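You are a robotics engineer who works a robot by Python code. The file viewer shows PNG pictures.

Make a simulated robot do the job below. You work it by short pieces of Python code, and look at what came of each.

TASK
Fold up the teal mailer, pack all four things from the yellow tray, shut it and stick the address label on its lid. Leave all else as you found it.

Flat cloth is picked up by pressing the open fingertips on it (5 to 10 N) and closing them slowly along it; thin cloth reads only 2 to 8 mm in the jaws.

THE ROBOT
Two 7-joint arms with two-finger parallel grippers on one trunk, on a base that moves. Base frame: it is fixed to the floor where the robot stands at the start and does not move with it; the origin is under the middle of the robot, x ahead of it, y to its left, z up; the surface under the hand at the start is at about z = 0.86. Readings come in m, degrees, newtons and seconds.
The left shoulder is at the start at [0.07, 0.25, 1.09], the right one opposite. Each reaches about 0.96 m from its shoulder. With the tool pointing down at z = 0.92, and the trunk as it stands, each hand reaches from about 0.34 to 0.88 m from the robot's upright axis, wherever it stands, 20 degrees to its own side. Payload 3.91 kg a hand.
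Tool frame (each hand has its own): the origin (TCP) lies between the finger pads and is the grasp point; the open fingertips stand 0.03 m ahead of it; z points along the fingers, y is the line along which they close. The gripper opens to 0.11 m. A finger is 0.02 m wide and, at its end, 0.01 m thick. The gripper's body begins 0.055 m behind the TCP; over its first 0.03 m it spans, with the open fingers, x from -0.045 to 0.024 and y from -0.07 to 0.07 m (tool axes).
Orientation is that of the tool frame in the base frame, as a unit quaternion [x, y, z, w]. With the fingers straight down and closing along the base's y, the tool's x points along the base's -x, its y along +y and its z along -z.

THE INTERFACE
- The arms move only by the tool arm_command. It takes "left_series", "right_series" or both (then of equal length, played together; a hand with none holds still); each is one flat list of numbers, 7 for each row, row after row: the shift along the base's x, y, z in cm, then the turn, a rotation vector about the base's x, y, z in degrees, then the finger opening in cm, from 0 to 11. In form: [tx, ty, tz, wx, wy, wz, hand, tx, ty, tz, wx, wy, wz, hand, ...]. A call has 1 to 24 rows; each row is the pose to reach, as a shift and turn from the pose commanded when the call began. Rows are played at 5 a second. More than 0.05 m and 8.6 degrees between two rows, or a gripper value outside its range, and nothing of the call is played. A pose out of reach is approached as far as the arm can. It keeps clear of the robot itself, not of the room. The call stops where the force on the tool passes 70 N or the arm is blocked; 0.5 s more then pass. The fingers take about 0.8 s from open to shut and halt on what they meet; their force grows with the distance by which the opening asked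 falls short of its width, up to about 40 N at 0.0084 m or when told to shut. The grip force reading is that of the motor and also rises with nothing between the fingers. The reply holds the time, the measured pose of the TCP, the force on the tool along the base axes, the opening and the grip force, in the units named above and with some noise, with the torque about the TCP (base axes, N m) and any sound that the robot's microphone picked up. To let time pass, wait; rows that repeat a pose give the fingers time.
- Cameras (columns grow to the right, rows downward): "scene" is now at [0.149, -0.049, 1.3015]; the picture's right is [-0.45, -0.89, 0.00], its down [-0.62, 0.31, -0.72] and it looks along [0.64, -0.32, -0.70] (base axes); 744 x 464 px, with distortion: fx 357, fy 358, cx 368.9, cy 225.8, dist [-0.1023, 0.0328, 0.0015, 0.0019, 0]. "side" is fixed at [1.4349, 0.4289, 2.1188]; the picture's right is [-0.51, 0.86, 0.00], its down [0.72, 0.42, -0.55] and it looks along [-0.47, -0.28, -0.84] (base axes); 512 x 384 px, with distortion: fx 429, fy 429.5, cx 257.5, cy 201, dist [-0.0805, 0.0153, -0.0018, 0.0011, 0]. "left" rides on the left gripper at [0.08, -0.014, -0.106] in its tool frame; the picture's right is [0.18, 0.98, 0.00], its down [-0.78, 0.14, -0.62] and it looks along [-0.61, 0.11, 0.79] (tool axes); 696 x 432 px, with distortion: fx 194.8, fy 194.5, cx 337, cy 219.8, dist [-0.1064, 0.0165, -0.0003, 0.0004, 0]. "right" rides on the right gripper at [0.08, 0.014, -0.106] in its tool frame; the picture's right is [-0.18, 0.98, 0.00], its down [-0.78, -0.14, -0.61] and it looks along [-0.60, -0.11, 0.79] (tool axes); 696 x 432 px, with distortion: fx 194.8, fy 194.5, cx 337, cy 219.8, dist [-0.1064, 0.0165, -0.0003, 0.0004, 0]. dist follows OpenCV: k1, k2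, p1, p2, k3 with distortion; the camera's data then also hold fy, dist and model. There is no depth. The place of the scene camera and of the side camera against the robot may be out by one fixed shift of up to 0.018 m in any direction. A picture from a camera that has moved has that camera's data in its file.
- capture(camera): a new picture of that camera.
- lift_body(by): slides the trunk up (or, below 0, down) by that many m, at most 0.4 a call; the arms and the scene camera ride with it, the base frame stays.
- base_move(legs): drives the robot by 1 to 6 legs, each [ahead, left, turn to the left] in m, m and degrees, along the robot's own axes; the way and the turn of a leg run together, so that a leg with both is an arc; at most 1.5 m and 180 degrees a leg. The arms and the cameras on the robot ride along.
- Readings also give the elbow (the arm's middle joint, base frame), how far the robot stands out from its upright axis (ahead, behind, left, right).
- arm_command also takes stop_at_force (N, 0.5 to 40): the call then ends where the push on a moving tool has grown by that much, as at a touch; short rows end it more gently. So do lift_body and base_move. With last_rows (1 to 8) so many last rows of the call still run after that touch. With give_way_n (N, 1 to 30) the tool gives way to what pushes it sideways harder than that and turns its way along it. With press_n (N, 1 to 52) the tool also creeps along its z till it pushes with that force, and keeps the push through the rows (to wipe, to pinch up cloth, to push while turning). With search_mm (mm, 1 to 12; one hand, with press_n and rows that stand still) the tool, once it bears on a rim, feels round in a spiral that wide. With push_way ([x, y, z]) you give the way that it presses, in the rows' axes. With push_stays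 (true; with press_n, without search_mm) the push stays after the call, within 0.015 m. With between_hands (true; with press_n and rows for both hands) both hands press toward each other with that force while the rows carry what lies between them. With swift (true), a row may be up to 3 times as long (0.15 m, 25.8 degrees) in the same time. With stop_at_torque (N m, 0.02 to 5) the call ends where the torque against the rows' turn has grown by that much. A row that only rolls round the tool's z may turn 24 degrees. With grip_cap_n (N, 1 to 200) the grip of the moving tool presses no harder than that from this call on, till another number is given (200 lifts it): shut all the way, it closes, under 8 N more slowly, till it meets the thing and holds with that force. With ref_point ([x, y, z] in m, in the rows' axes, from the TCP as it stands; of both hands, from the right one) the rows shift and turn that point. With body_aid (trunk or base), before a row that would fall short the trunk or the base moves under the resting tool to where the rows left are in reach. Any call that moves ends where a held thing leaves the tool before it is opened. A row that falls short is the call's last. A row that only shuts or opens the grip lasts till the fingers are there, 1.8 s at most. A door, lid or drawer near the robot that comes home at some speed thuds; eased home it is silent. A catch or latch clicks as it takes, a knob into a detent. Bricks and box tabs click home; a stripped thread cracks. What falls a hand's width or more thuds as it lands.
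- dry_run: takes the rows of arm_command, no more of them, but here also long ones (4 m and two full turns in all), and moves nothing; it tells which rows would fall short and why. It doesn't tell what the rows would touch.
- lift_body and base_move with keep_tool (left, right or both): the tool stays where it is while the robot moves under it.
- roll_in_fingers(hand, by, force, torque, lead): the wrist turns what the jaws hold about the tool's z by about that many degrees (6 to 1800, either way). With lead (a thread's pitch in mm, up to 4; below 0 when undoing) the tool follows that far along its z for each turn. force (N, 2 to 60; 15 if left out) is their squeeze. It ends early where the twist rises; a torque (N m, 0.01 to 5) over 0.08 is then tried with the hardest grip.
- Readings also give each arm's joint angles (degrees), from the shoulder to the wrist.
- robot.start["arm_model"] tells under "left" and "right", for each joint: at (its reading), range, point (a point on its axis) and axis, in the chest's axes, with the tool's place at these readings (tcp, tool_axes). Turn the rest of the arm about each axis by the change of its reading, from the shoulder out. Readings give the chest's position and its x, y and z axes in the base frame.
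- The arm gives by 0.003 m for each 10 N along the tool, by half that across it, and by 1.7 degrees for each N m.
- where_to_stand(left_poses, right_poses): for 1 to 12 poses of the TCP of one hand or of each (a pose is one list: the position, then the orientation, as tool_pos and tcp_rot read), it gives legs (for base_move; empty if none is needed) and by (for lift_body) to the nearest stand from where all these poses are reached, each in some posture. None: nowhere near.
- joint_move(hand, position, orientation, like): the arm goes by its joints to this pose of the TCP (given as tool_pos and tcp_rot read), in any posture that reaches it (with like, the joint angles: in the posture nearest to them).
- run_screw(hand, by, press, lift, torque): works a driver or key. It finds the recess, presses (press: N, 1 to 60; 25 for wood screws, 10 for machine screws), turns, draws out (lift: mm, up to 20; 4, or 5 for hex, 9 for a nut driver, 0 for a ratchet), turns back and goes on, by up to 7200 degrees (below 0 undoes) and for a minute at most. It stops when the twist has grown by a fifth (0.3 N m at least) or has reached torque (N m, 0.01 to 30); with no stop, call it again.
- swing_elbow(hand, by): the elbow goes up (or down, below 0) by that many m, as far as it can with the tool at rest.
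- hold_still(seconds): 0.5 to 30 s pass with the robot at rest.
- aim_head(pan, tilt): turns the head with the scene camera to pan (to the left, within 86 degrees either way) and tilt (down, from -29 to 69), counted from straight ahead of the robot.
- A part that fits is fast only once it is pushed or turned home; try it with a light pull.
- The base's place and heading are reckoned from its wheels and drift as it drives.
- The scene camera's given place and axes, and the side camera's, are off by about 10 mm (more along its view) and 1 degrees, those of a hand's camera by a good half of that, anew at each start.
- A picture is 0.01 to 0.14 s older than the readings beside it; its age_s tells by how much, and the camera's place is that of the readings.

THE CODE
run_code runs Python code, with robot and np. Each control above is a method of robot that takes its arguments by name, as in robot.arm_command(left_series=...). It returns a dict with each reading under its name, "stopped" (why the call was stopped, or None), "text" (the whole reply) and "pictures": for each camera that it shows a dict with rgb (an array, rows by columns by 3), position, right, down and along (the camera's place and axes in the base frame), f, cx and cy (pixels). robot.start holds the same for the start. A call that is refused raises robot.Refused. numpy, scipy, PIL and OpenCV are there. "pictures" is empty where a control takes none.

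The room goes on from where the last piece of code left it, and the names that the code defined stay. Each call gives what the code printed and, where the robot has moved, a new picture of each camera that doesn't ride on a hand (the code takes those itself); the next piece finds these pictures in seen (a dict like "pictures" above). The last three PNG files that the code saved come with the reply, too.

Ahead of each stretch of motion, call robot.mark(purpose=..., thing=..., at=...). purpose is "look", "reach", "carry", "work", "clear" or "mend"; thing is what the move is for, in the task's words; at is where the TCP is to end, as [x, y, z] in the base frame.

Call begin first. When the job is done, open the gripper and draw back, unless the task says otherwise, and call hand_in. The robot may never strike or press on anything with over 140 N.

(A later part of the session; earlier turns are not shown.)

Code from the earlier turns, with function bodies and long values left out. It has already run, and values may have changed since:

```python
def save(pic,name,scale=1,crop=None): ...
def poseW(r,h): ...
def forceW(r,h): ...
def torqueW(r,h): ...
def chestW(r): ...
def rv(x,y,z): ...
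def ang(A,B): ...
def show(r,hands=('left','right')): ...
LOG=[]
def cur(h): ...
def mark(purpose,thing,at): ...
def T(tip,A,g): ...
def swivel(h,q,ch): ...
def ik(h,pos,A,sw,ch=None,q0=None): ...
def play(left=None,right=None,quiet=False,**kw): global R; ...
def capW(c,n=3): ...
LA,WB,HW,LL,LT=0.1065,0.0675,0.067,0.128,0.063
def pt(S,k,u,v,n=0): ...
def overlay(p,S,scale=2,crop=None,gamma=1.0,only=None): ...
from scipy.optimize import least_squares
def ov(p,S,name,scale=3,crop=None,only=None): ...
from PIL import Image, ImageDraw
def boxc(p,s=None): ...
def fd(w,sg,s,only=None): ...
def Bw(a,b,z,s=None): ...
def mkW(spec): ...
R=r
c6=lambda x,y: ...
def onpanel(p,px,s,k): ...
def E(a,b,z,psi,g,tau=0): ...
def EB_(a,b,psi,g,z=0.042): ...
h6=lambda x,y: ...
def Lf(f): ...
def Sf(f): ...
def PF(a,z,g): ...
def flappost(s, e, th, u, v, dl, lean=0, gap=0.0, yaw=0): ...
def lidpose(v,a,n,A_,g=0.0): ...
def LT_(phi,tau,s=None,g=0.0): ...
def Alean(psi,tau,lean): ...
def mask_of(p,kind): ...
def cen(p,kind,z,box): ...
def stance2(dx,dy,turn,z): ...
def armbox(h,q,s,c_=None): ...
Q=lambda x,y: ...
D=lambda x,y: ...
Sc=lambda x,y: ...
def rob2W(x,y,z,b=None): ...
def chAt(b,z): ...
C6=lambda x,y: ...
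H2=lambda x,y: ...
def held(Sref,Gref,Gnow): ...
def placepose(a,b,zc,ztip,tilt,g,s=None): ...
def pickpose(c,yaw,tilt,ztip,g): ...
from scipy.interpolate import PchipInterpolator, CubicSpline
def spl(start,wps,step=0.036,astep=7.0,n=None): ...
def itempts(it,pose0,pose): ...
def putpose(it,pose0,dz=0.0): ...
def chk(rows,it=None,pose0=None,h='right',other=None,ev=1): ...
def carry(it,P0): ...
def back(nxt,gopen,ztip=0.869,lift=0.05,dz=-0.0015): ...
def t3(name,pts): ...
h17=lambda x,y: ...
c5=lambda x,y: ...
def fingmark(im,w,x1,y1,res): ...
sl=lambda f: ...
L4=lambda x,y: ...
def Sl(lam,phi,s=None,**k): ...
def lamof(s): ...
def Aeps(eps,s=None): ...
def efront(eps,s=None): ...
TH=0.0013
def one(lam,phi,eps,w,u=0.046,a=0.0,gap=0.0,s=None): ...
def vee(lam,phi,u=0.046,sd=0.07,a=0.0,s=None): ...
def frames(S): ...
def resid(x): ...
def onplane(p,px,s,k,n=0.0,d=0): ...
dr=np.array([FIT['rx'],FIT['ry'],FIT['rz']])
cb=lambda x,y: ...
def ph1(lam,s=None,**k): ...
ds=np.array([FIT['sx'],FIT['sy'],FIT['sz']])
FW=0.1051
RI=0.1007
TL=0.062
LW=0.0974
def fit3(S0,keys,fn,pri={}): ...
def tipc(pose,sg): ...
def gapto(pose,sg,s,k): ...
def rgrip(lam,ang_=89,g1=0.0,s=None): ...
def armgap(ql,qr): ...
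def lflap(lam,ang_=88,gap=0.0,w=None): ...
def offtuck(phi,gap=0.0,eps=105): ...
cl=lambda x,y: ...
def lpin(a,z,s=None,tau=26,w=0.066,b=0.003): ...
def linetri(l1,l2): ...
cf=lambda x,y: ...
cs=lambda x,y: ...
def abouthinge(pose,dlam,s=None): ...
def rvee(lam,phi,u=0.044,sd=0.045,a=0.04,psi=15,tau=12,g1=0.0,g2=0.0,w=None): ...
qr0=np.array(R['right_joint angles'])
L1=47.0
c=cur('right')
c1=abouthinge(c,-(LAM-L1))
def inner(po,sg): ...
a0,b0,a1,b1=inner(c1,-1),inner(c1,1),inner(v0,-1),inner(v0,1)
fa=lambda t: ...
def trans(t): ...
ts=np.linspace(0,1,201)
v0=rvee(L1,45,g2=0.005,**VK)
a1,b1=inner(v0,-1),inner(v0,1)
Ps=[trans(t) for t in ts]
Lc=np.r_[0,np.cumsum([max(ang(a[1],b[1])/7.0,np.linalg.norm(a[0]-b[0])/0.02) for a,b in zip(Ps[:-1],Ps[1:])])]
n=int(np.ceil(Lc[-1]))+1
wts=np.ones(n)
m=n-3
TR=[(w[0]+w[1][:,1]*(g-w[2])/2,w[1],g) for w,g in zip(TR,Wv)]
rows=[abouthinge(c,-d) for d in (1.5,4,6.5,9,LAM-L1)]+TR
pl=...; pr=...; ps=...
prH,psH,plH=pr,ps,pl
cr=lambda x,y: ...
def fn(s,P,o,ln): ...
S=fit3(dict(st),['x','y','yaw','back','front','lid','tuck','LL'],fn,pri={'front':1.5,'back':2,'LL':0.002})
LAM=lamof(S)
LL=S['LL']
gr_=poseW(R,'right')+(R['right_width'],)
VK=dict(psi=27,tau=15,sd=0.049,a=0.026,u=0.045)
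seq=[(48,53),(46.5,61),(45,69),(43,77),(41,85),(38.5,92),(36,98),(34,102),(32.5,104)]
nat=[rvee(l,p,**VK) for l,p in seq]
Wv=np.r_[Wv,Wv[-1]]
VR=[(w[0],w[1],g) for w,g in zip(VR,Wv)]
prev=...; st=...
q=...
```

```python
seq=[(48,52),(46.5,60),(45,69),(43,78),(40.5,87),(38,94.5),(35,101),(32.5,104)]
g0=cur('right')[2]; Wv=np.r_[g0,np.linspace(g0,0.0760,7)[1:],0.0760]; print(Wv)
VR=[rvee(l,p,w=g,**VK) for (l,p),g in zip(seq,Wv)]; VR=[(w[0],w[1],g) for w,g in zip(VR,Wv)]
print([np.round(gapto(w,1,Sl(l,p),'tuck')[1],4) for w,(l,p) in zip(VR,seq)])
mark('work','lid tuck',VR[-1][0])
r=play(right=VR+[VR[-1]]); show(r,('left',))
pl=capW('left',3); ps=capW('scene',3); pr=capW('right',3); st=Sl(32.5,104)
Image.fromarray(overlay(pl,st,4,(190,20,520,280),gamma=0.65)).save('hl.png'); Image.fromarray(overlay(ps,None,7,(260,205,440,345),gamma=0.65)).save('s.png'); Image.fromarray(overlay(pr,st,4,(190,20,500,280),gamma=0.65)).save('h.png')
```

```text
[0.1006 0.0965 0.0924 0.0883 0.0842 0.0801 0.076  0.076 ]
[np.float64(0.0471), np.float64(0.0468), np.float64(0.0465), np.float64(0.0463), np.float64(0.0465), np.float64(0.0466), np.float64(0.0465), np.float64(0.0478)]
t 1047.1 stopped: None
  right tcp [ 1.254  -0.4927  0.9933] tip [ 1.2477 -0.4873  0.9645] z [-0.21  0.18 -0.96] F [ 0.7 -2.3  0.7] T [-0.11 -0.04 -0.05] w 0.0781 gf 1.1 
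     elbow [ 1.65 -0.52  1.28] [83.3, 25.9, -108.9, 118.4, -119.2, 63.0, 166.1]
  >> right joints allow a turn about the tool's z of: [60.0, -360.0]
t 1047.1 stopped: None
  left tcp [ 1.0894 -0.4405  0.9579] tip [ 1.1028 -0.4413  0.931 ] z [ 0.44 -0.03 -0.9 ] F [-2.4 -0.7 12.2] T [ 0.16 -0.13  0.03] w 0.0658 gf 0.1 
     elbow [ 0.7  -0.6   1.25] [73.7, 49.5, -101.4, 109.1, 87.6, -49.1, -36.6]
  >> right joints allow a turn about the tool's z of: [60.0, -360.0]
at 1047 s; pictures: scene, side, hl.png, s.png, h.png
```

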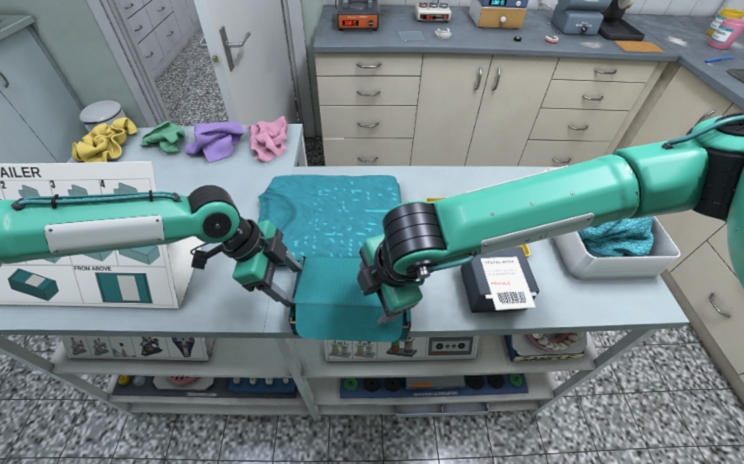

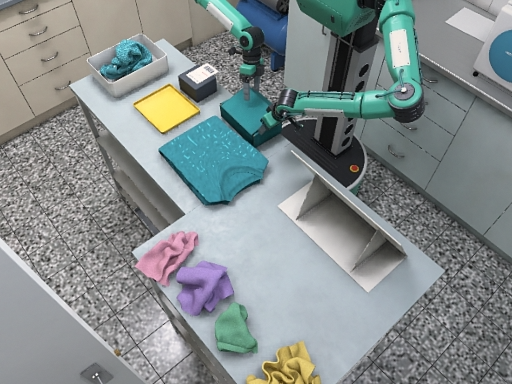

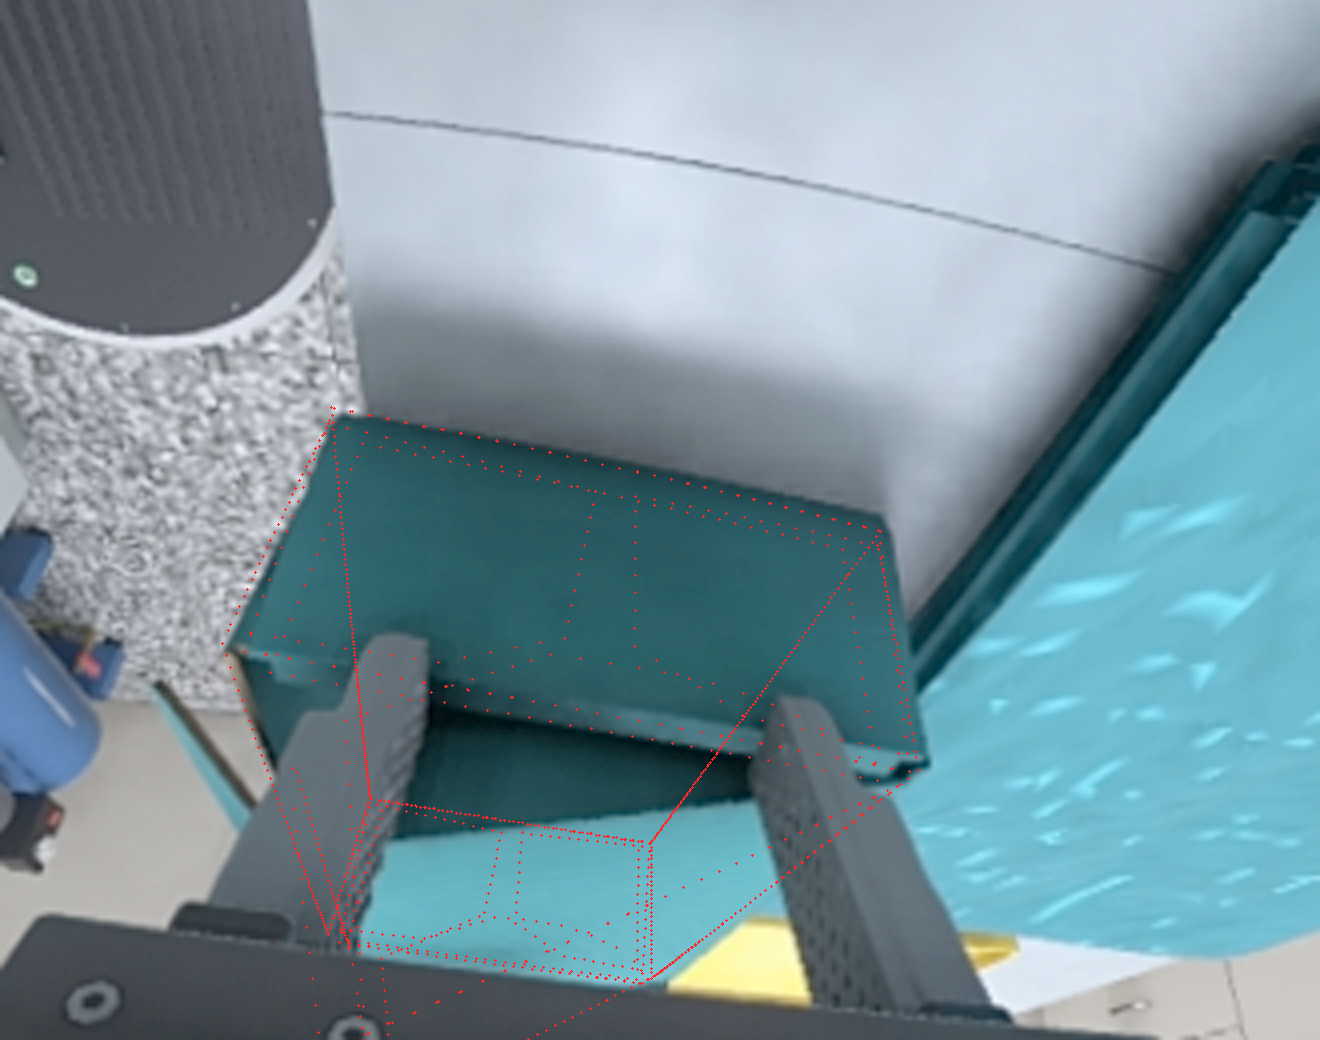

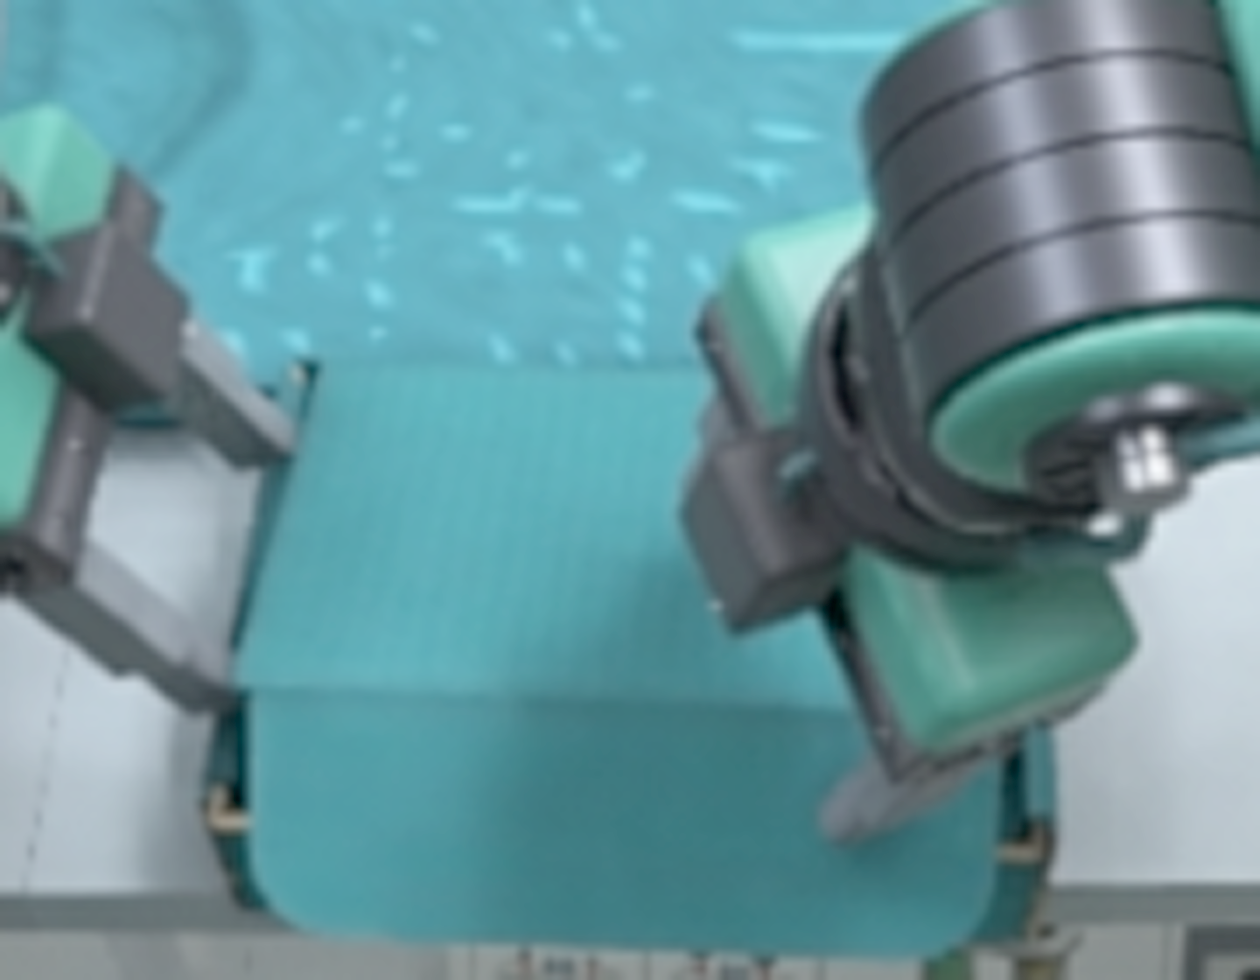

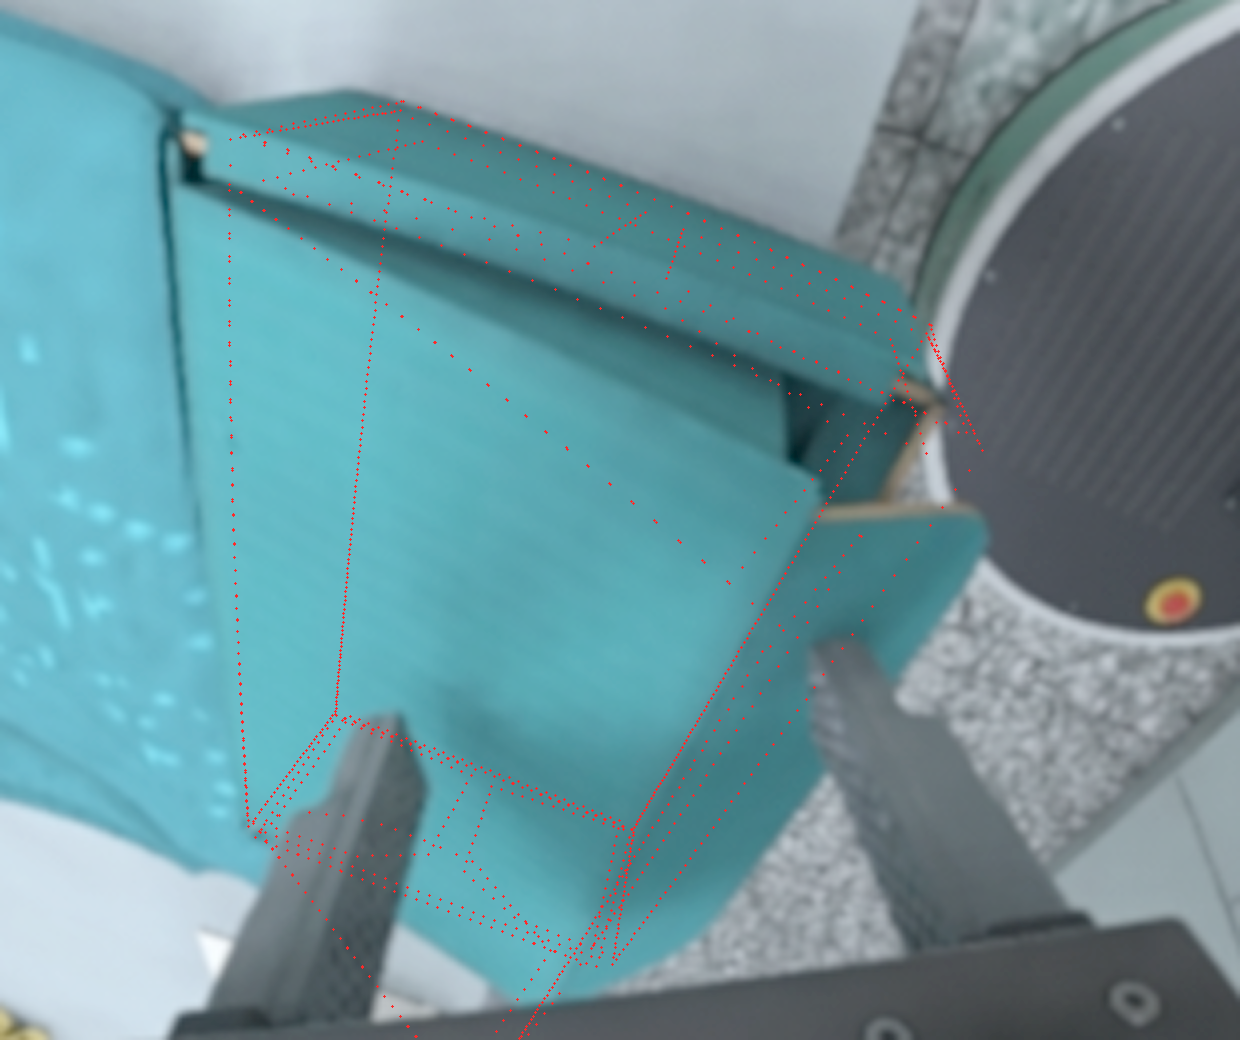

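```python
prI,psI,plI=pr,ps,pl
def fn(s,P,o,ln):
    o(plI,P('base',-LA-.0012,-WB,-.0012),cf(338,415)); o(plI,P('base',-LA-.0012,WB,-.0012),cf(882,517)); o(plI,P('back',.065,-FW),cf(925,765),.6); o(plI,P('front',.065,-.103),cf(232,652),.6)
    o(plI,P('tuck',.058,-.087),cf(157,685),.3)
    for px in (cf(400,840),cf(750,802)): ln(plI,P('lid',0,-LW-.0008,-.0008),P('lid',.13,-LW-.0008,-.0008),px,.7)
    o(prI,P('front',.067,FW),cr(938,405),1,dr); o(prI,P('base',LA+.0012,-WB,-.0012),cr(903,283),.7,dr); o(prI,P('base',LA+.0012,WB,-.0012),cr(355,90),.7,dr); o(prI,P('back',.067,FW),cr(178,138),.7,dr)
    o(prI,P('lid',LL,LW+.001),cr(820,485),.7,dr); o(prI,P('tuck',0.001,.0915),cr(820,517),.7,dr); o(prI,P('tuck',0.047,.0915),cr(962,508),.5,dr)
    for px in (cr(975,572),cr(760,850)): ln(prI,P('tuck',TL,-.08,-.0012),P('tuck',TL,.08,-.0012),px,1,dr)
    o(psI,P('front',.067,-FW),cs(215,820),1.5,ds); o(psI,P('front',.067,FW),cs(1040,852),1.5,ds)
    for px in (cs(350,938),cs(900,958)): ln(psI,P('tuck',TL,-.08),P('tuck',TL,.08),px,1.5,ds)
    for px in (cs(260,688),cs(830,711)): ln(psI,P('lid',LL,-.09,-.001),P('lid',LL,.09,-.001),px,.7,ds)
S=fit3(Sl(20,70),['x','y','yaw','back','front','lid','tuck'],fn,pri={'front':1.5,'back':2}); LAM=lamof(S); M0=rv(0,0,S['yaw'])
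gr_=poseW(R,'right')+(R['right_width'],); print(gapto(gr_,-1,S,'lid'),gapto(gr_,1,S,'tuck'))
o_,U,V,N=frames(S)['tuck']; ft=pt(S,'front',.0675,0,.0012); print('wall top on tuck u,n',(ft-o_)@U,(ft-o_)@N,'tip',boxc(pt(S,'tuck',TL,0),S))
gl_=poseW(R,'left')+(R['left_width'],); print('left tips',boxc(tipc(gl_,-1).mean(0),S),boxc(tipc(gl_,1).mean(0),S))
Image.fromarray(overlay(prI,S,4,(190,20,500,280),gamma=0.65)).save('h.png')
for r_ in LOG[-6:]: print(r_['t'],forceW(r_,'right').round(1),torqueW(r_,'right').round(2),r_['right_width'])
```

```text
{'x': 1.2106, 'y': -0.4481, 'yaw': -2.493, 'back': 86.3709, 'front': 86.2527, 'lid': 78.0502, 'tuck': 61.2849} lam 15.6
[-0.4 -0.1  2.1 -0.6  1.5 -1.8  0.8  0.2  0.2 -1.5  0.  -0.4  2.1 -1.4
  0.  -0.   1.3  1.2 -0.6  0.2  2.3 -0.9 -0.5  0.5  2.  -1.   0.8 -2.
 -1.4 -0.2 -1.2 -1.6  0.9  1.5 -0.1  0.5  0.1 -0.4]
(np.float64(0.022996064936027138), np.float64(0.08910537255313343), np.float64(0.014328595010208414)) (np.float64(0.002078174331443293), np.float64(0.016494830927017264), np.float64(0.0631724306845519))
wall top on tuck u,n 0.03655053032422541 0.011770772888845284 tip [ 0.     -0.0969  0.0574]
left tips [-0.1084 -0.0353  0.0699] [-0.1077  0.0395  0.0697]
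1035.7 [-0.3  0.7  0.6] [0.05 0.04 0.01] 0.0525
1036.6 [1.  0.3 0.2] [-0.   -0.02 -0.01] 0.0525
1037.8 [1.2 0.9 1.2] [ 0.02 -0.03 -0.01] 0.0525
1040.5 [-0.4  0.4  1.2] [ 0.03  0.08 -0.03] 0.052
1045.0 [0.5 0.7 0.9] [ 0.04  0.01 -0.04] 0.1005
1047.1 [ 0.7 -2.3  0.7] [-0.11 -0.04 -0.05] 0.0781
at 1047 s; pictures: h.png
```

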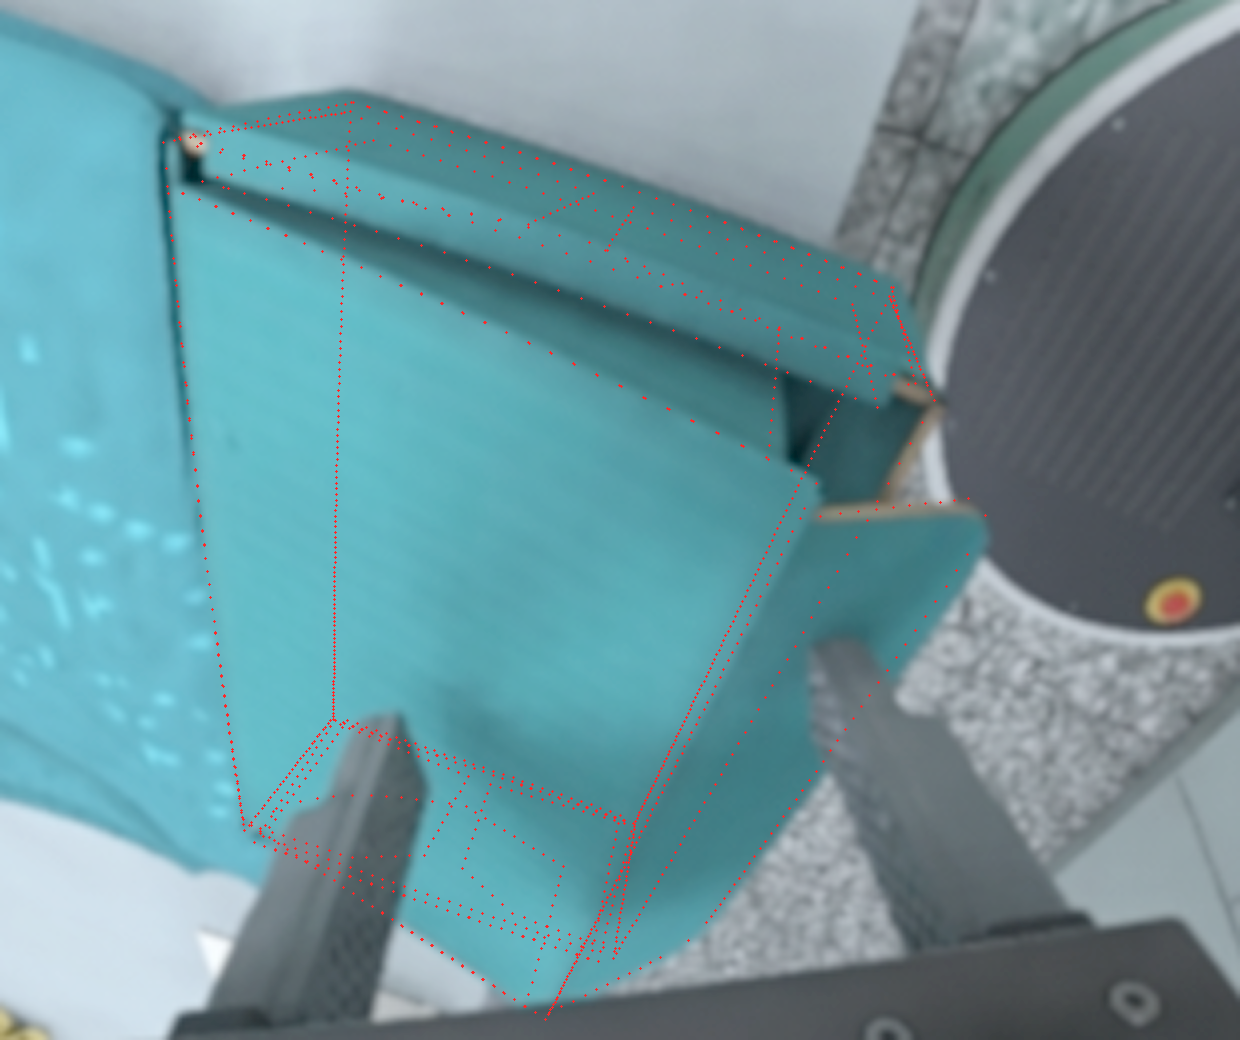

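```python
import inspect
print(VK,FW,RI,TL,LW,TH)
pl=capW('left'); pr=capW('right'); ps=capW('scene')
ov(pl,S,'a.png',scale=2); ov(pr,S,'b.png',scale=2); save(ps,'c.png',2)
```

```text
{'psi': 27, 'tau': 15, 'sd': 0.049, 'a': 0.026, 'u': 0.045} 0.1051 0.1007 0.062 0.0974 0.0013
at 1047 s; pictures: a.png, b.png, c.png
```

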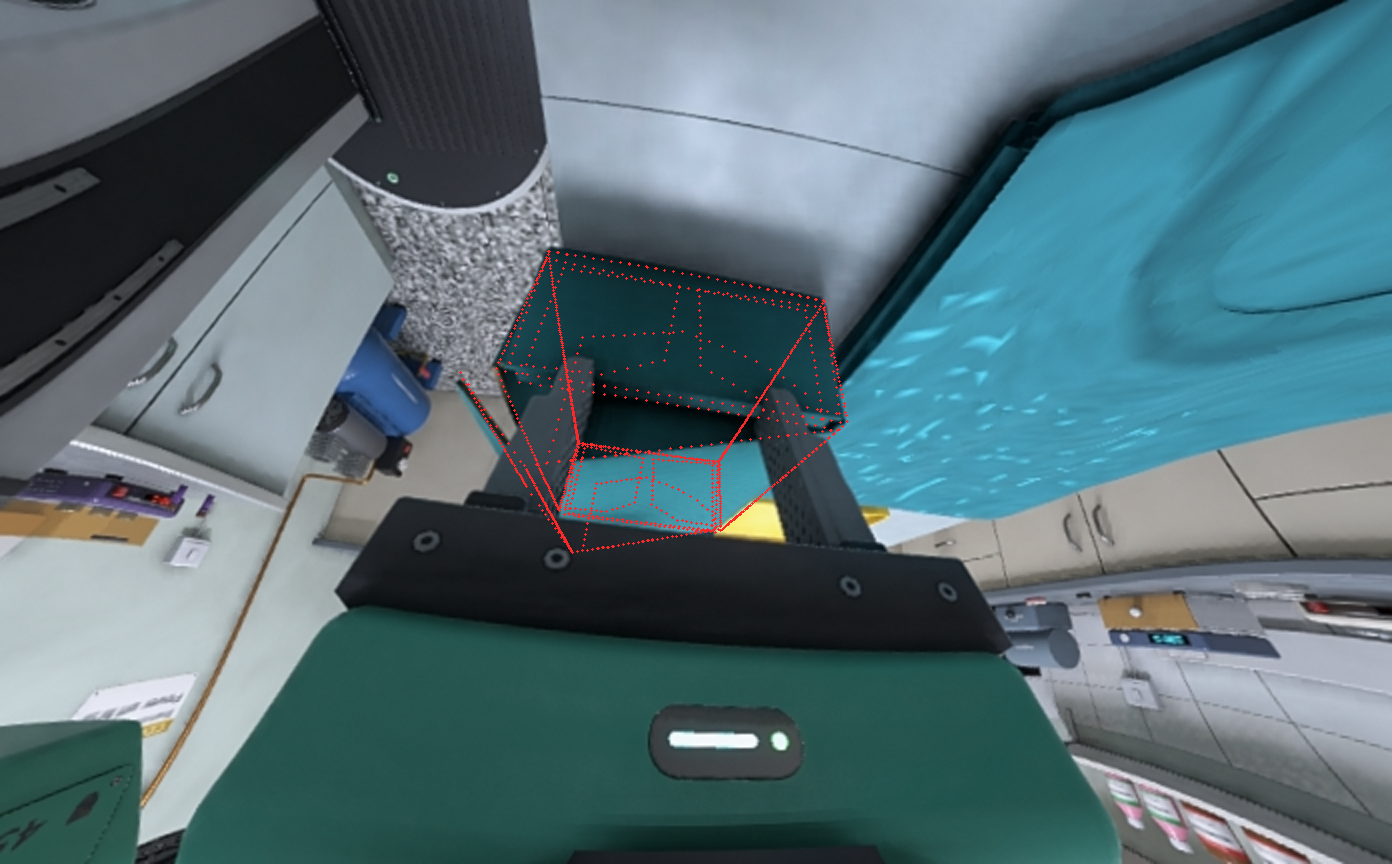

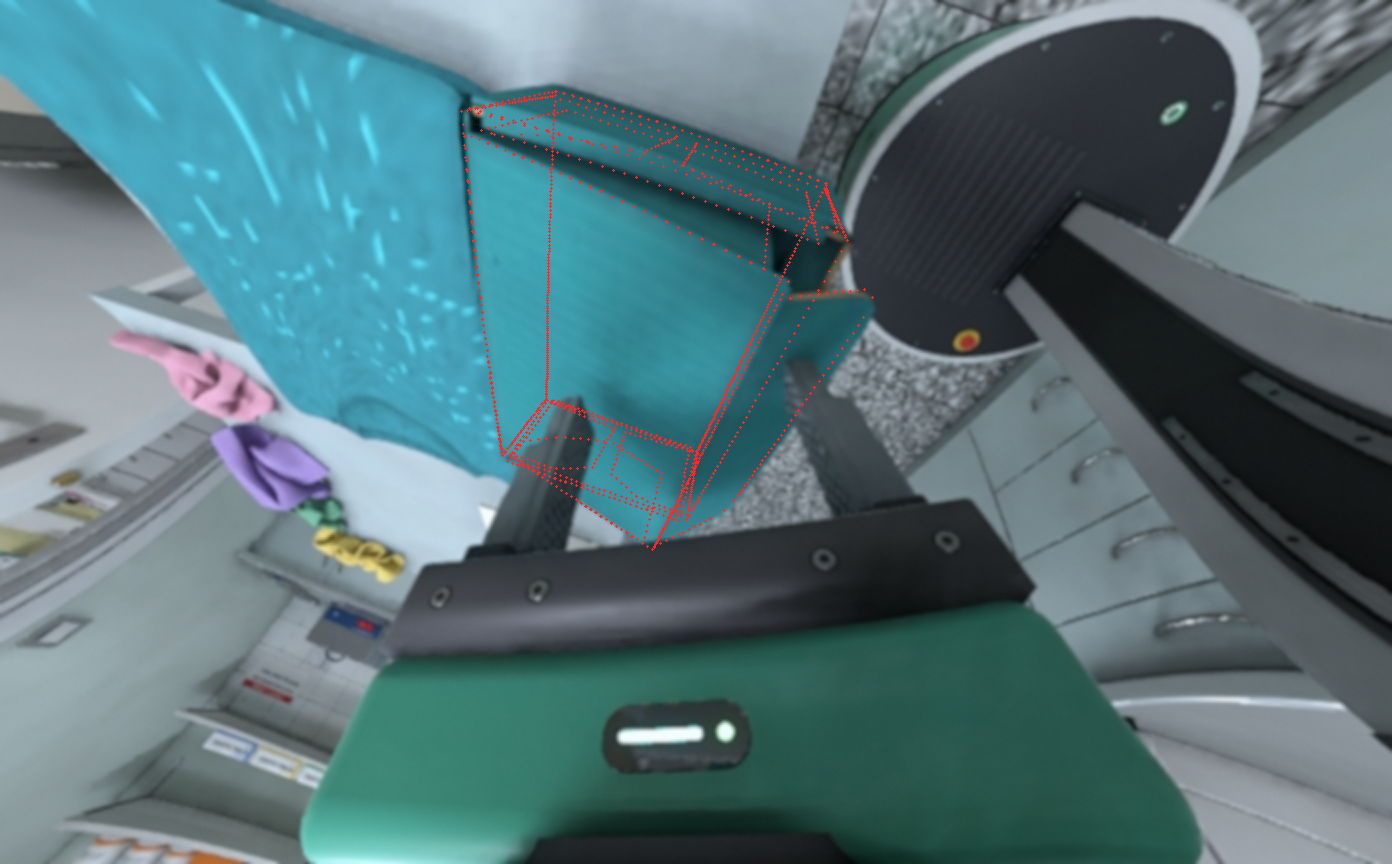

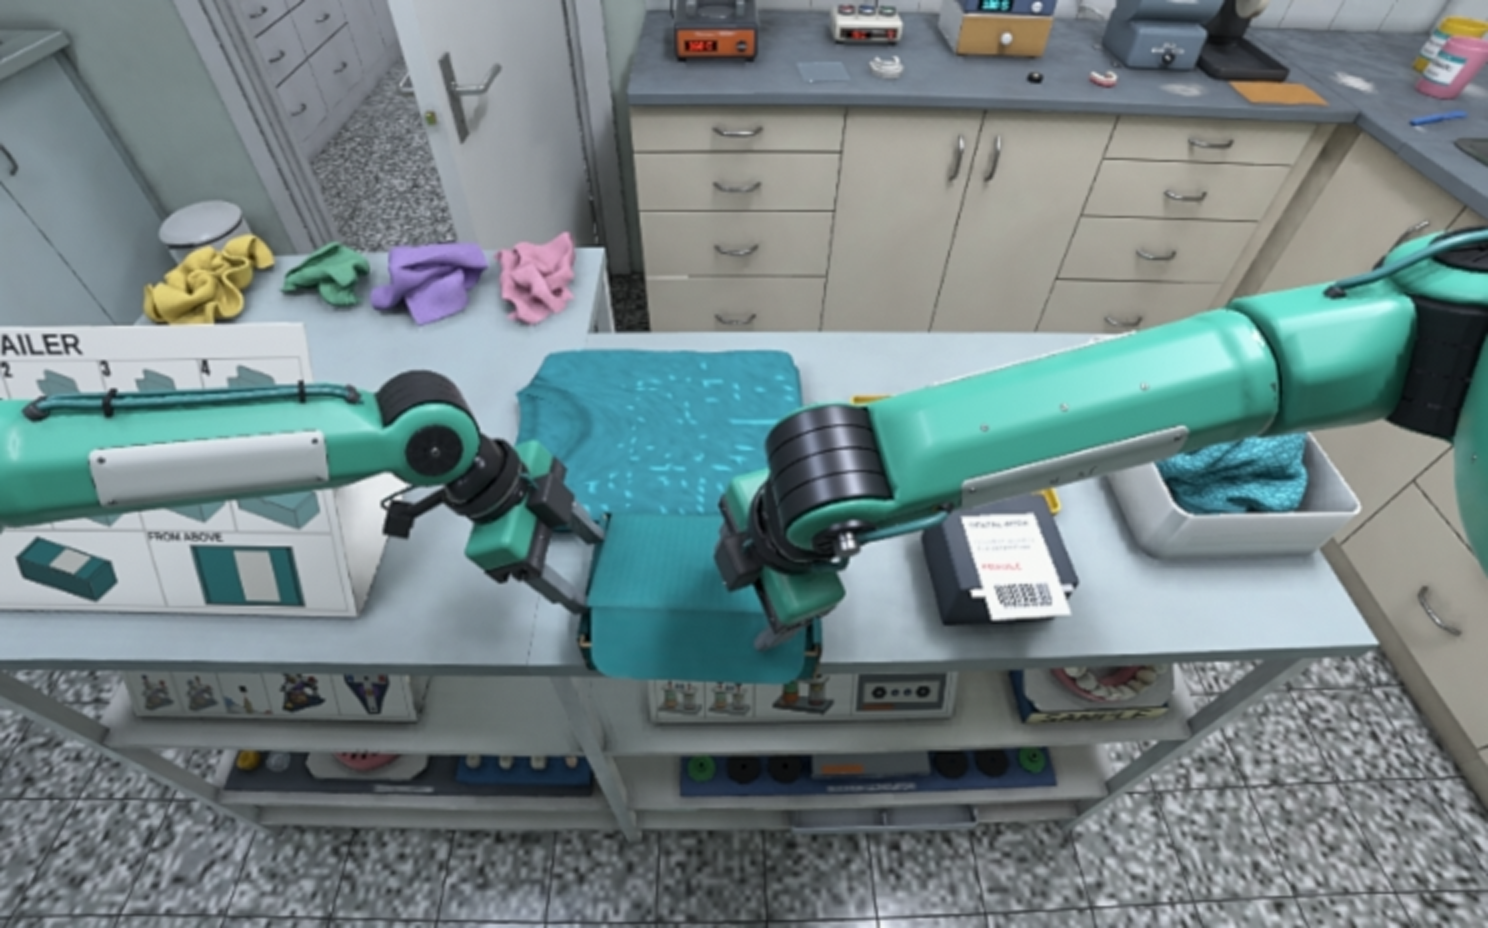

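```python
print(M0.round(3), np.degrees(np.arctan2(M0[1,0],M0[0,0])))
def bz(X,s=None):
    X=np.atleast_2d(X); return np.array([boxc(x,s)[1:] for x in X])
def Ashoe(gam,psi,tau,s=None):
    s=s or S; M=rv(0,0,s['yaw']); g=np.radians(gam)
    y=M@np.array([np.tan(np.radians(psi)),-np.cos(g),-np.sin(g)]); y/=np.linalg.norm(y)
    x0=M[:,0]-y*(y@M[:,0]); x0/=np.linalg.norm(x0); z0=np.cross(x0,y)
    z=z0*np.cos(np.radians(tau))-x0*np.sin(np.radians(tau)); return np.c_[np.cross(y,z),y,z]
def padinfo(po,st):
    A=po[1]; M=rv(0,0,st['yaw']); d=(M.T@A[:,2])[1:]; d/=np.linalg.norm(d); n=np.array([-d[1],d[0]])
    C=bz(tipc(po,1),st); E=C[(C@n).argmax()]
    Ps=bz([pt(st,'tuck',TL,0,sg*TH) for sg in (-1,1)],st); P=Ps[(Ps@n).argmin()]
    lever=(st['tuck']-lamof(st))-np.degrees(np.arctan2(n[1],n[0]))
    return (P-E)@n,(E-P)@d,lever,E,C[:,1].min()
def shoe(lam,phi,ovl,w,g=0,psi=27,tau=15,a=0.03,g2=0,s=None):
    st=Sl(lam,phi,s)
    def f(x):
        po=T(x[:3],Ashoe(x[3],psi,tau,st),w); pi=padinfo(po,st)
        return np.r_[(gapto(po,-1,st,'lid')[0]-g2)*100,(pi[0]-g)*100,(pi[1]-ovl)*100,(boxc(x[:3],st)[0]-a)*100]
    x=least_squares(f,np.r_[(pt(st,'tuck',TL,a)+pt(st,'lid',LL-0.03,a))/2,15.],x_scale=[.01,.01,.01,5]).x
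    return T(x[:3],Ashoe(x[3],psi,tau,st),w)
def rep(po,st,q0=None):
    pi=padinfo(po,st); q,e=ik('right',po[0],po[1],5,q0=q0); gl=gapto(po,-1,st,'lid')
    print(f"lam {lamof(st):.0f} phi {st['tuck']:.0f} tip{bz(pt(st,'tuck',TL,0),st)[0].round(4)} gap {pi[0]:.4f} ovl {pi[1]:.4f} lever {pi[2]:.0f} E{pi[3].round(4)} zlow {pi[4]:.4f} sd {LL-gl[1]:.3f} a_r {gl[2]:.3f} a_f {boxc(inner(po,1),st)[0]:.3f} z{po[1][:,2].round(2)} q{q.round(0)} e{e:.2f}")
    return q
print(swivel('right',np.array(R['right_joint angles'],float),chestW(R)), R['right_joint angles'])
for tau in (15,22):
  for w in (0.09,0.10):
    print('tau',tau,'w',w)
    for lam,phi,ovl,g in ((30,45,0.010,0.006),(30,48,0.012,0),(32,60,0.014,0),(34,75,0.014,0),(35,90,0.011,0),(35,102,0.008,0)):
        po=shoe(lam,phi,ovl,w,g,tau=tau); rep(po,Sl(lam,phi))
```

```text
[[ 0.999  0.043  0.   ]
 [-0.043  0.999 -0.   ]
 [-0.     0.     1.   ]] -2.4930073974429154
7.603399629833003 [83.3, 25.9, -108.9, 118.4, -119.2, 63.0, 166.1]
tau 15 w 0.09
lam 30 phi 45 tip[-0.1008  0.1159] gap 0.0060 ovl 0.0100 lever 5 E[-0.1054  0.1063] zlow 0.1039 sd 0.003 a_r 0.001 a_f 0.050 z[-0.22  0.18 -0.96] q[  82.   25. -107.  123. -121.   66.  167.] e0.00
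lam 30 phi 48 tip[-0.0999  0.1128] gap -0.0000 ovl 0.0120 lever 8 E[-0.0983  0.1022] zlow 0.0999 sd 0.011 a_r 0.001 a_f 0.050 z[-0.22  0.18 -0.96] q[  82.   25. -107.  121. -120.   66.  166.] e0.00
lam 32 phi 60 tip[-0.0934  0.1067] gap -0.0000 ovl 0.0140 lever 9 E[-0.0895  0.0946] zlow 0.0911 sd 0.013 a_r 0.001 a_f 0.050 z[-0.22  0.32 -0.92] q[  81.   24. -109.  124. -133.   69.  172.] e0.00
lam 34 phi 75 tip[-0.0829  0.099 ] gap -0.0000 ovl 0.0140 lever 15 E[-0.0777  0.0873] zlow 0.0827 sd 0.019 a_r 0.001 a_f 0.050 z[-0.21  0.43 -0.88] q[  76.   25. -107.  125. -143.   74.  172.] e0.01
lam 35 phi 90 tip[-0.0704  0.0907] gap 0.0000 ovl 0.0110 lever 29 E[-0.0666  0.0816] zlow 0.0767 sd 0.030 a_r 0.001 a_f 0.050 z[-0.21  0.44 -0.87] q[  77.   25. -108.  123. -144.   73.  172.] e0.00
lam 35 phi 102 tip[-0.0591  0.0844] gap -0.0000 ovl 0.0080 lever 45 E[-0.0573  0.0775] zlow 0.0737 sd 0.046 a_r 0.001 a_f 0.050 z[-0.21  0.37 -0.9 ] q[  79.   25. -109.  120. -137.   67.  169.] e0.00
tau 15 w 0.1
lam 30 phi 45 tip[-0.1008  0.1159] gap 0.0060 ovl 0.0100 lever 12 E[-0.1066  0.1068] zlow 0.1054 sd 0.014 a_r -0.001 a_f 0.053 z[-0.23  0.07 -0.97] q[  82.   26. -106.  119. -111.   64.  161.] e0.00
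lam 30 phi 48 tip[-0.0999  0.1128] gap 0.0000 ovl 0.0120 lever 14 E[-0.0995  0.102 ] zlow 0.1005 sd 0.022 a_r -0.001 a_f 0.053 z[-0.23  0.08 -0.97] q[  82.   26. -106.  118. -112.   64.  160.] e0.00
lam 32 phi 60 tip[-0.0934  0.1067] gap 0.0000 ovl 0.0140 lever 17 E[-0.0914  0.0941] zlow 0.0917 sd 0.026 a_r -0.001 a_f 0.053 z[-0.22  0.19 -0.96] q[  81.   25. -107.  120. -121.   65.  165.] e0.00
lam 34 phi 75 tip[-0.0829  0.099 ] gap -0.0000 ovl 0.0140 lever 26 E[-0.0801  0.0864] zlow 0.0834 sd 0.034 a_r -0.001 a_f 0.053 z[-0.22  0.27 -0.94] q[  80.   25. -108.  120. -128.   66.  167.] e0.00
lam 35 phi 90 tip[-0.0704  0.0907] gap 0.0000 ovl 0.0110 lever 40 E[-0.0686  0.0808] zlow 0.0778 sd 0.047 a_r -0.001 a_f 0.053 z[-0.22  0.26 -0.94] q[  80.   25. -108.  118. -127.   65.  165.] e0.00
lam 35 phi 102 tip[-0.0591  0.0844] gap 0.0000 ovl 0.0080 lever 56 E[-0.0587  0.0771] zlow 0.0746 sd 0.062 a_r -0.001 a_f 0.053 z[-0.22  0.2  -0.95] q[  80.   25. -107.  115. -121.   63.  160.] e0.00
tau 22 w 0.09
lam 30 phi 45 tip[-0.1008  0.1159] gap 0.0060 ovl 0.0100 lever 11 E[-0.1064  0.1067] zlow 0.1047 sd 0.002 a_r 0.002 a_f 0.050 z[-0.33  0.09 -0.94] q[  82.   29. -106.  122. -115.   58.  160.] e0.00
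lam 30 phi 48 tip[-0.0999  0.1128] gap -0.0000 ovl 0.0120 lever 13 E[-0.0993  0.1021] zlow 0.0999 sd 0.010 a_r 0.002 a_f 0.050 z[-0.33  0.1  -0.94] q[  81.   29. -106.  121. -115.   58.  160.] e0.00
lam 32 phi 60 tip[-0.0934  0.1067] gap 0.0000 ovl 0.0140 lever 14 E[-0.0906  0.0943] zlow 0.0910 sd 0.012 a_r 0.002 a_f 0.050 z[-0.32  0.24 -0.91] q[  80.   29. -108.  124. -129.   60.  166.] e0.00
lam 34 phi 75 tip[-0.0829  0.099 ] gap -0.0000 ovl 0.0140 lever 20 E[-0.0787  0.0869] zlow 0.0827 sd 0.017 a_r 0.002 a_f 0.050 z[-0.32  0.36 -0.88] q[  79.   28. -110.  125. -140.   63.  171.] e0.00
lam 35 phi 90 tip[-0.0704  0.0907] gap 0.0000 ovl 0.0110 lever 33 E[-0.0674  0.0813] zlow 0.0770 sd 0.029 a_r 0.002 a_f 0.050 z[-0.32  0.36 -0.88] q[  79.   28. -110.  123. -140.   62.  169.] e0.00
lam 35 phi 102 tip[-0.0591  0.0844] gap -0.0000 ovl 0.0080 lever 50 E[-0.058   0.0773] zlow 0.0736 sd 0.045 a_r 0.002 a_f 0.050 z[-0.32  0.29 -0.9 ] q[  79.   29. -108.  119. -132.   58.  163.] e0.00
tau 22 w 0.1
lam 30 phi 45 tip[-0.1008  0.1159] gap 0.0060 ovl 0.0100 lever 17 E[-0.1075  0.1073] zlow 0.1061 sd 0.024 a_r 0.015 a_f 0.053 z[-0.33 -0.01 -0.94] q[  81.   29. -105.  118. -105.   57.  154.] e0.00
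lam 30 phi 48 tip[-0.0999  0.1128] gap 0.0000 ovl 0.0120 lever 19 E[-0.1005  0.102 ] zlow 0.1007 sd 0.032 a_r 0.015 a_f 0.053 z[-0.33  0.   -0.94] q[  81.   29. -105.  117. -106.   57.  154.] e0.00
lam 32 phi 60 tip[-0.0934  0.1067] gap 0.0000 ovl 0.0140 lever 22 E[-0.0925  0.0939] zlow 0.0917 sd 0.025 a_r -0.001 a_f 0.053 z[-0.33  0.11 -0.94] q[  81.   29. -106.  119. -117.   57.  159.] e0.00
lam 34 phi 75 tip[-0.0829  0.099 ] gap -0.0000 ovl 0.0140 lever 30 E[-0.0811  0.0862] zlow 0.0833 sd 0.033 a_r -0.001 a_f 0.053 z[-0.33  0.19 -0.93] q[  80.   29. -107.  120. -124.   58.  161.] e0.00
lam 35 phi 90 tip[-0.0704  0.0907] gap -0.0000 ovl 0.0110 lever 45 E[-0.0695  0.0806] zlow 0.0778 sd 0.046 a_r -0.001 a_f 0.053 z[-0.33  0.18 -0.93] q[  79.   29. -107.  117. -122.   57.  159.] e0.00
lam 35 phi 102 tip[-0.0591  0.0844] gap 0.0000 ovl 0.0080 lever 61 E[-0.0594  0.077 ] zlow 0.0747 sd 0.061 a_r -0.001 a_f 0.053 z[-0.33  0.12 -0.94] q[  79.   29. -106.  113. -115.   55.  153.] e0.00
at 1047 s; pictures: none, as the robot has not moved
```

```python
WS=0.102
def sh(lam,phi,ovl,g=0,**k): return shoe(lam,phi,ovl,k.pop('w',WS),g,tau=k.pop('tau',22),**k)
w1=sh(25,46,-0.002,0.003); w2=sh(30,45,0.012,0.005)
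rows=spl(cur('right'),[w1,w2],step=0.012,astep=4,n=11)
g0=cur('right')[2]
gs=[0.080,0.085,0.090,0.094,0.098,WS]+[WS]*5
rows=[(r_[0],r_[1],g) for r_,g in zip(rows,gs)]
q=None
for r_ in rows:
    q,e=ik('right',r_[0],r_[1],5,q0=q); print(bz(tipc(r_,1)).max(0).round(4),bz(tipc(r_,1)).min(0).round(4),bz(tipc(r_,-1)).min(0).round(4),q.round(0),round(e,2),round(armgap(np.array(R['left_joint angles'],float),q),3) if np.isscalar(armgap(np.array(R['left_joint angles'],float),q)) else armgap(np.array(R['left_joint angles'],float),q))
rep(w2,Sl(30,45))
```

```text
[-0.071   0.0954] [-0.0875  0.0904] [-0.0086  0.1099] [  81.   27. -106.  117. -116.   63.  162.] 0.0 0.106
[-0.0798  0.098 ] [-0.0963  0.0925] [-0.0122  0.1078] [  81.   28. -106.  116. -111.   61.  158.] 0.0 0.107
[-0.0874  0.1005] [-0.1039  0.0946] [-0.0151  0.1066] [  81.   28. -105.  115. -106.   59.  155.] 0.0 0.107
[-0.0936  0.1029] [-0.1101  0.0965] [-0.0177  0.1061] [  81.   28. -105.  114. -103.   58.  153.] 0.0 0.107
[-0.099   0.1049] [-0.1154  0.0983] [-0.0197  0.1064] [  81.   29. -105.  114. -101.   57.  151.] 0.0 0.107
[-0.1036  0.1067] [-0.12    0.0998] [-0.0209  0.1071] [  81.   29. -105.  114.  -99.   57.  150.] 0.0 0.108
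[-0.1057  0.1083] [-0.1222  0.1013] [-0.0233  0.1082] [  81.   29. -105.  114.  -99.   57.  149.] 0.0 0.108
[-0.1074  0.1098] [-0.1238  0.1027] [-0.0252  0.1096] [  81.   29. -105.  114.  -98.   56.  149.] 0.0 0.108
[-0.1077  0.1107] [-0.1243  0.1036] [-0.026   0.1131] [  81.   29. -105.  115. -101.   56.  150.] 0.0 0.109
[-0.107  0.111] [-0.1238  0.1039] [-0.0259  0.1174] [  81.   29. -105.  117. -104.   57.  153.] 0.0 0.11
[-0.1065  0.1111] [-0.1234  0.104 ] [-0.0257  0.1194] [  81.   29. -105.  117. -106.   57.  154.] 0.0 0.11
lam 30 phi 45 tip[-0.1008  0.1159] gap 0.0050 ovl 0.0120 lever 16 E[-0.1065  0.1053] zlow 0.1040 sd 0.027 a_r 0.015 a_f 0.053 z[-0.33 -0.01 -0.94] q[  81.   29. -105.  117. -106.   57.  154.] e0.00
at 1047 s; pictures: none, as the robot has not moved
```

```python
mark('mend','lid tuck of the teal mailer',w2[0])
r=play(right=rows+[rows[-1]],grip_cap_n=30)
pl=capW('left'); pr=capW('right'); ps=capW('scene')
st=Sl(30,45)
ov(pl,st,'a.png',scale=4,crop=(190,80,490,320)); ov(pr,st,'b.png',scale=4,crop=(190,20,500,320)); save(ps,'c.png',7,crop=(260,205,460,365))
```

```text
t 1050.2 stopped: None
  right tcp [ 1.2462 -0.5148  1.0042] tip [ 1.2361 -0.5151  0.9759] z [-0.34 -0.01 -0.94] F [-1.1  1.   1.2] T [0.06 0.06 0.02] w 0.1021 gf 0.6 
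     elbow [ 1.67 -0.53  1.28] [82.2, 29.0, -105.9, 118.2, -105.6, 56.7, 154.9]
  >> right joints allow a turn about the tool's z of: [20.0, -330.0]
at 1050 s; pictures: scene, side, a.png, b.png, c.png
```

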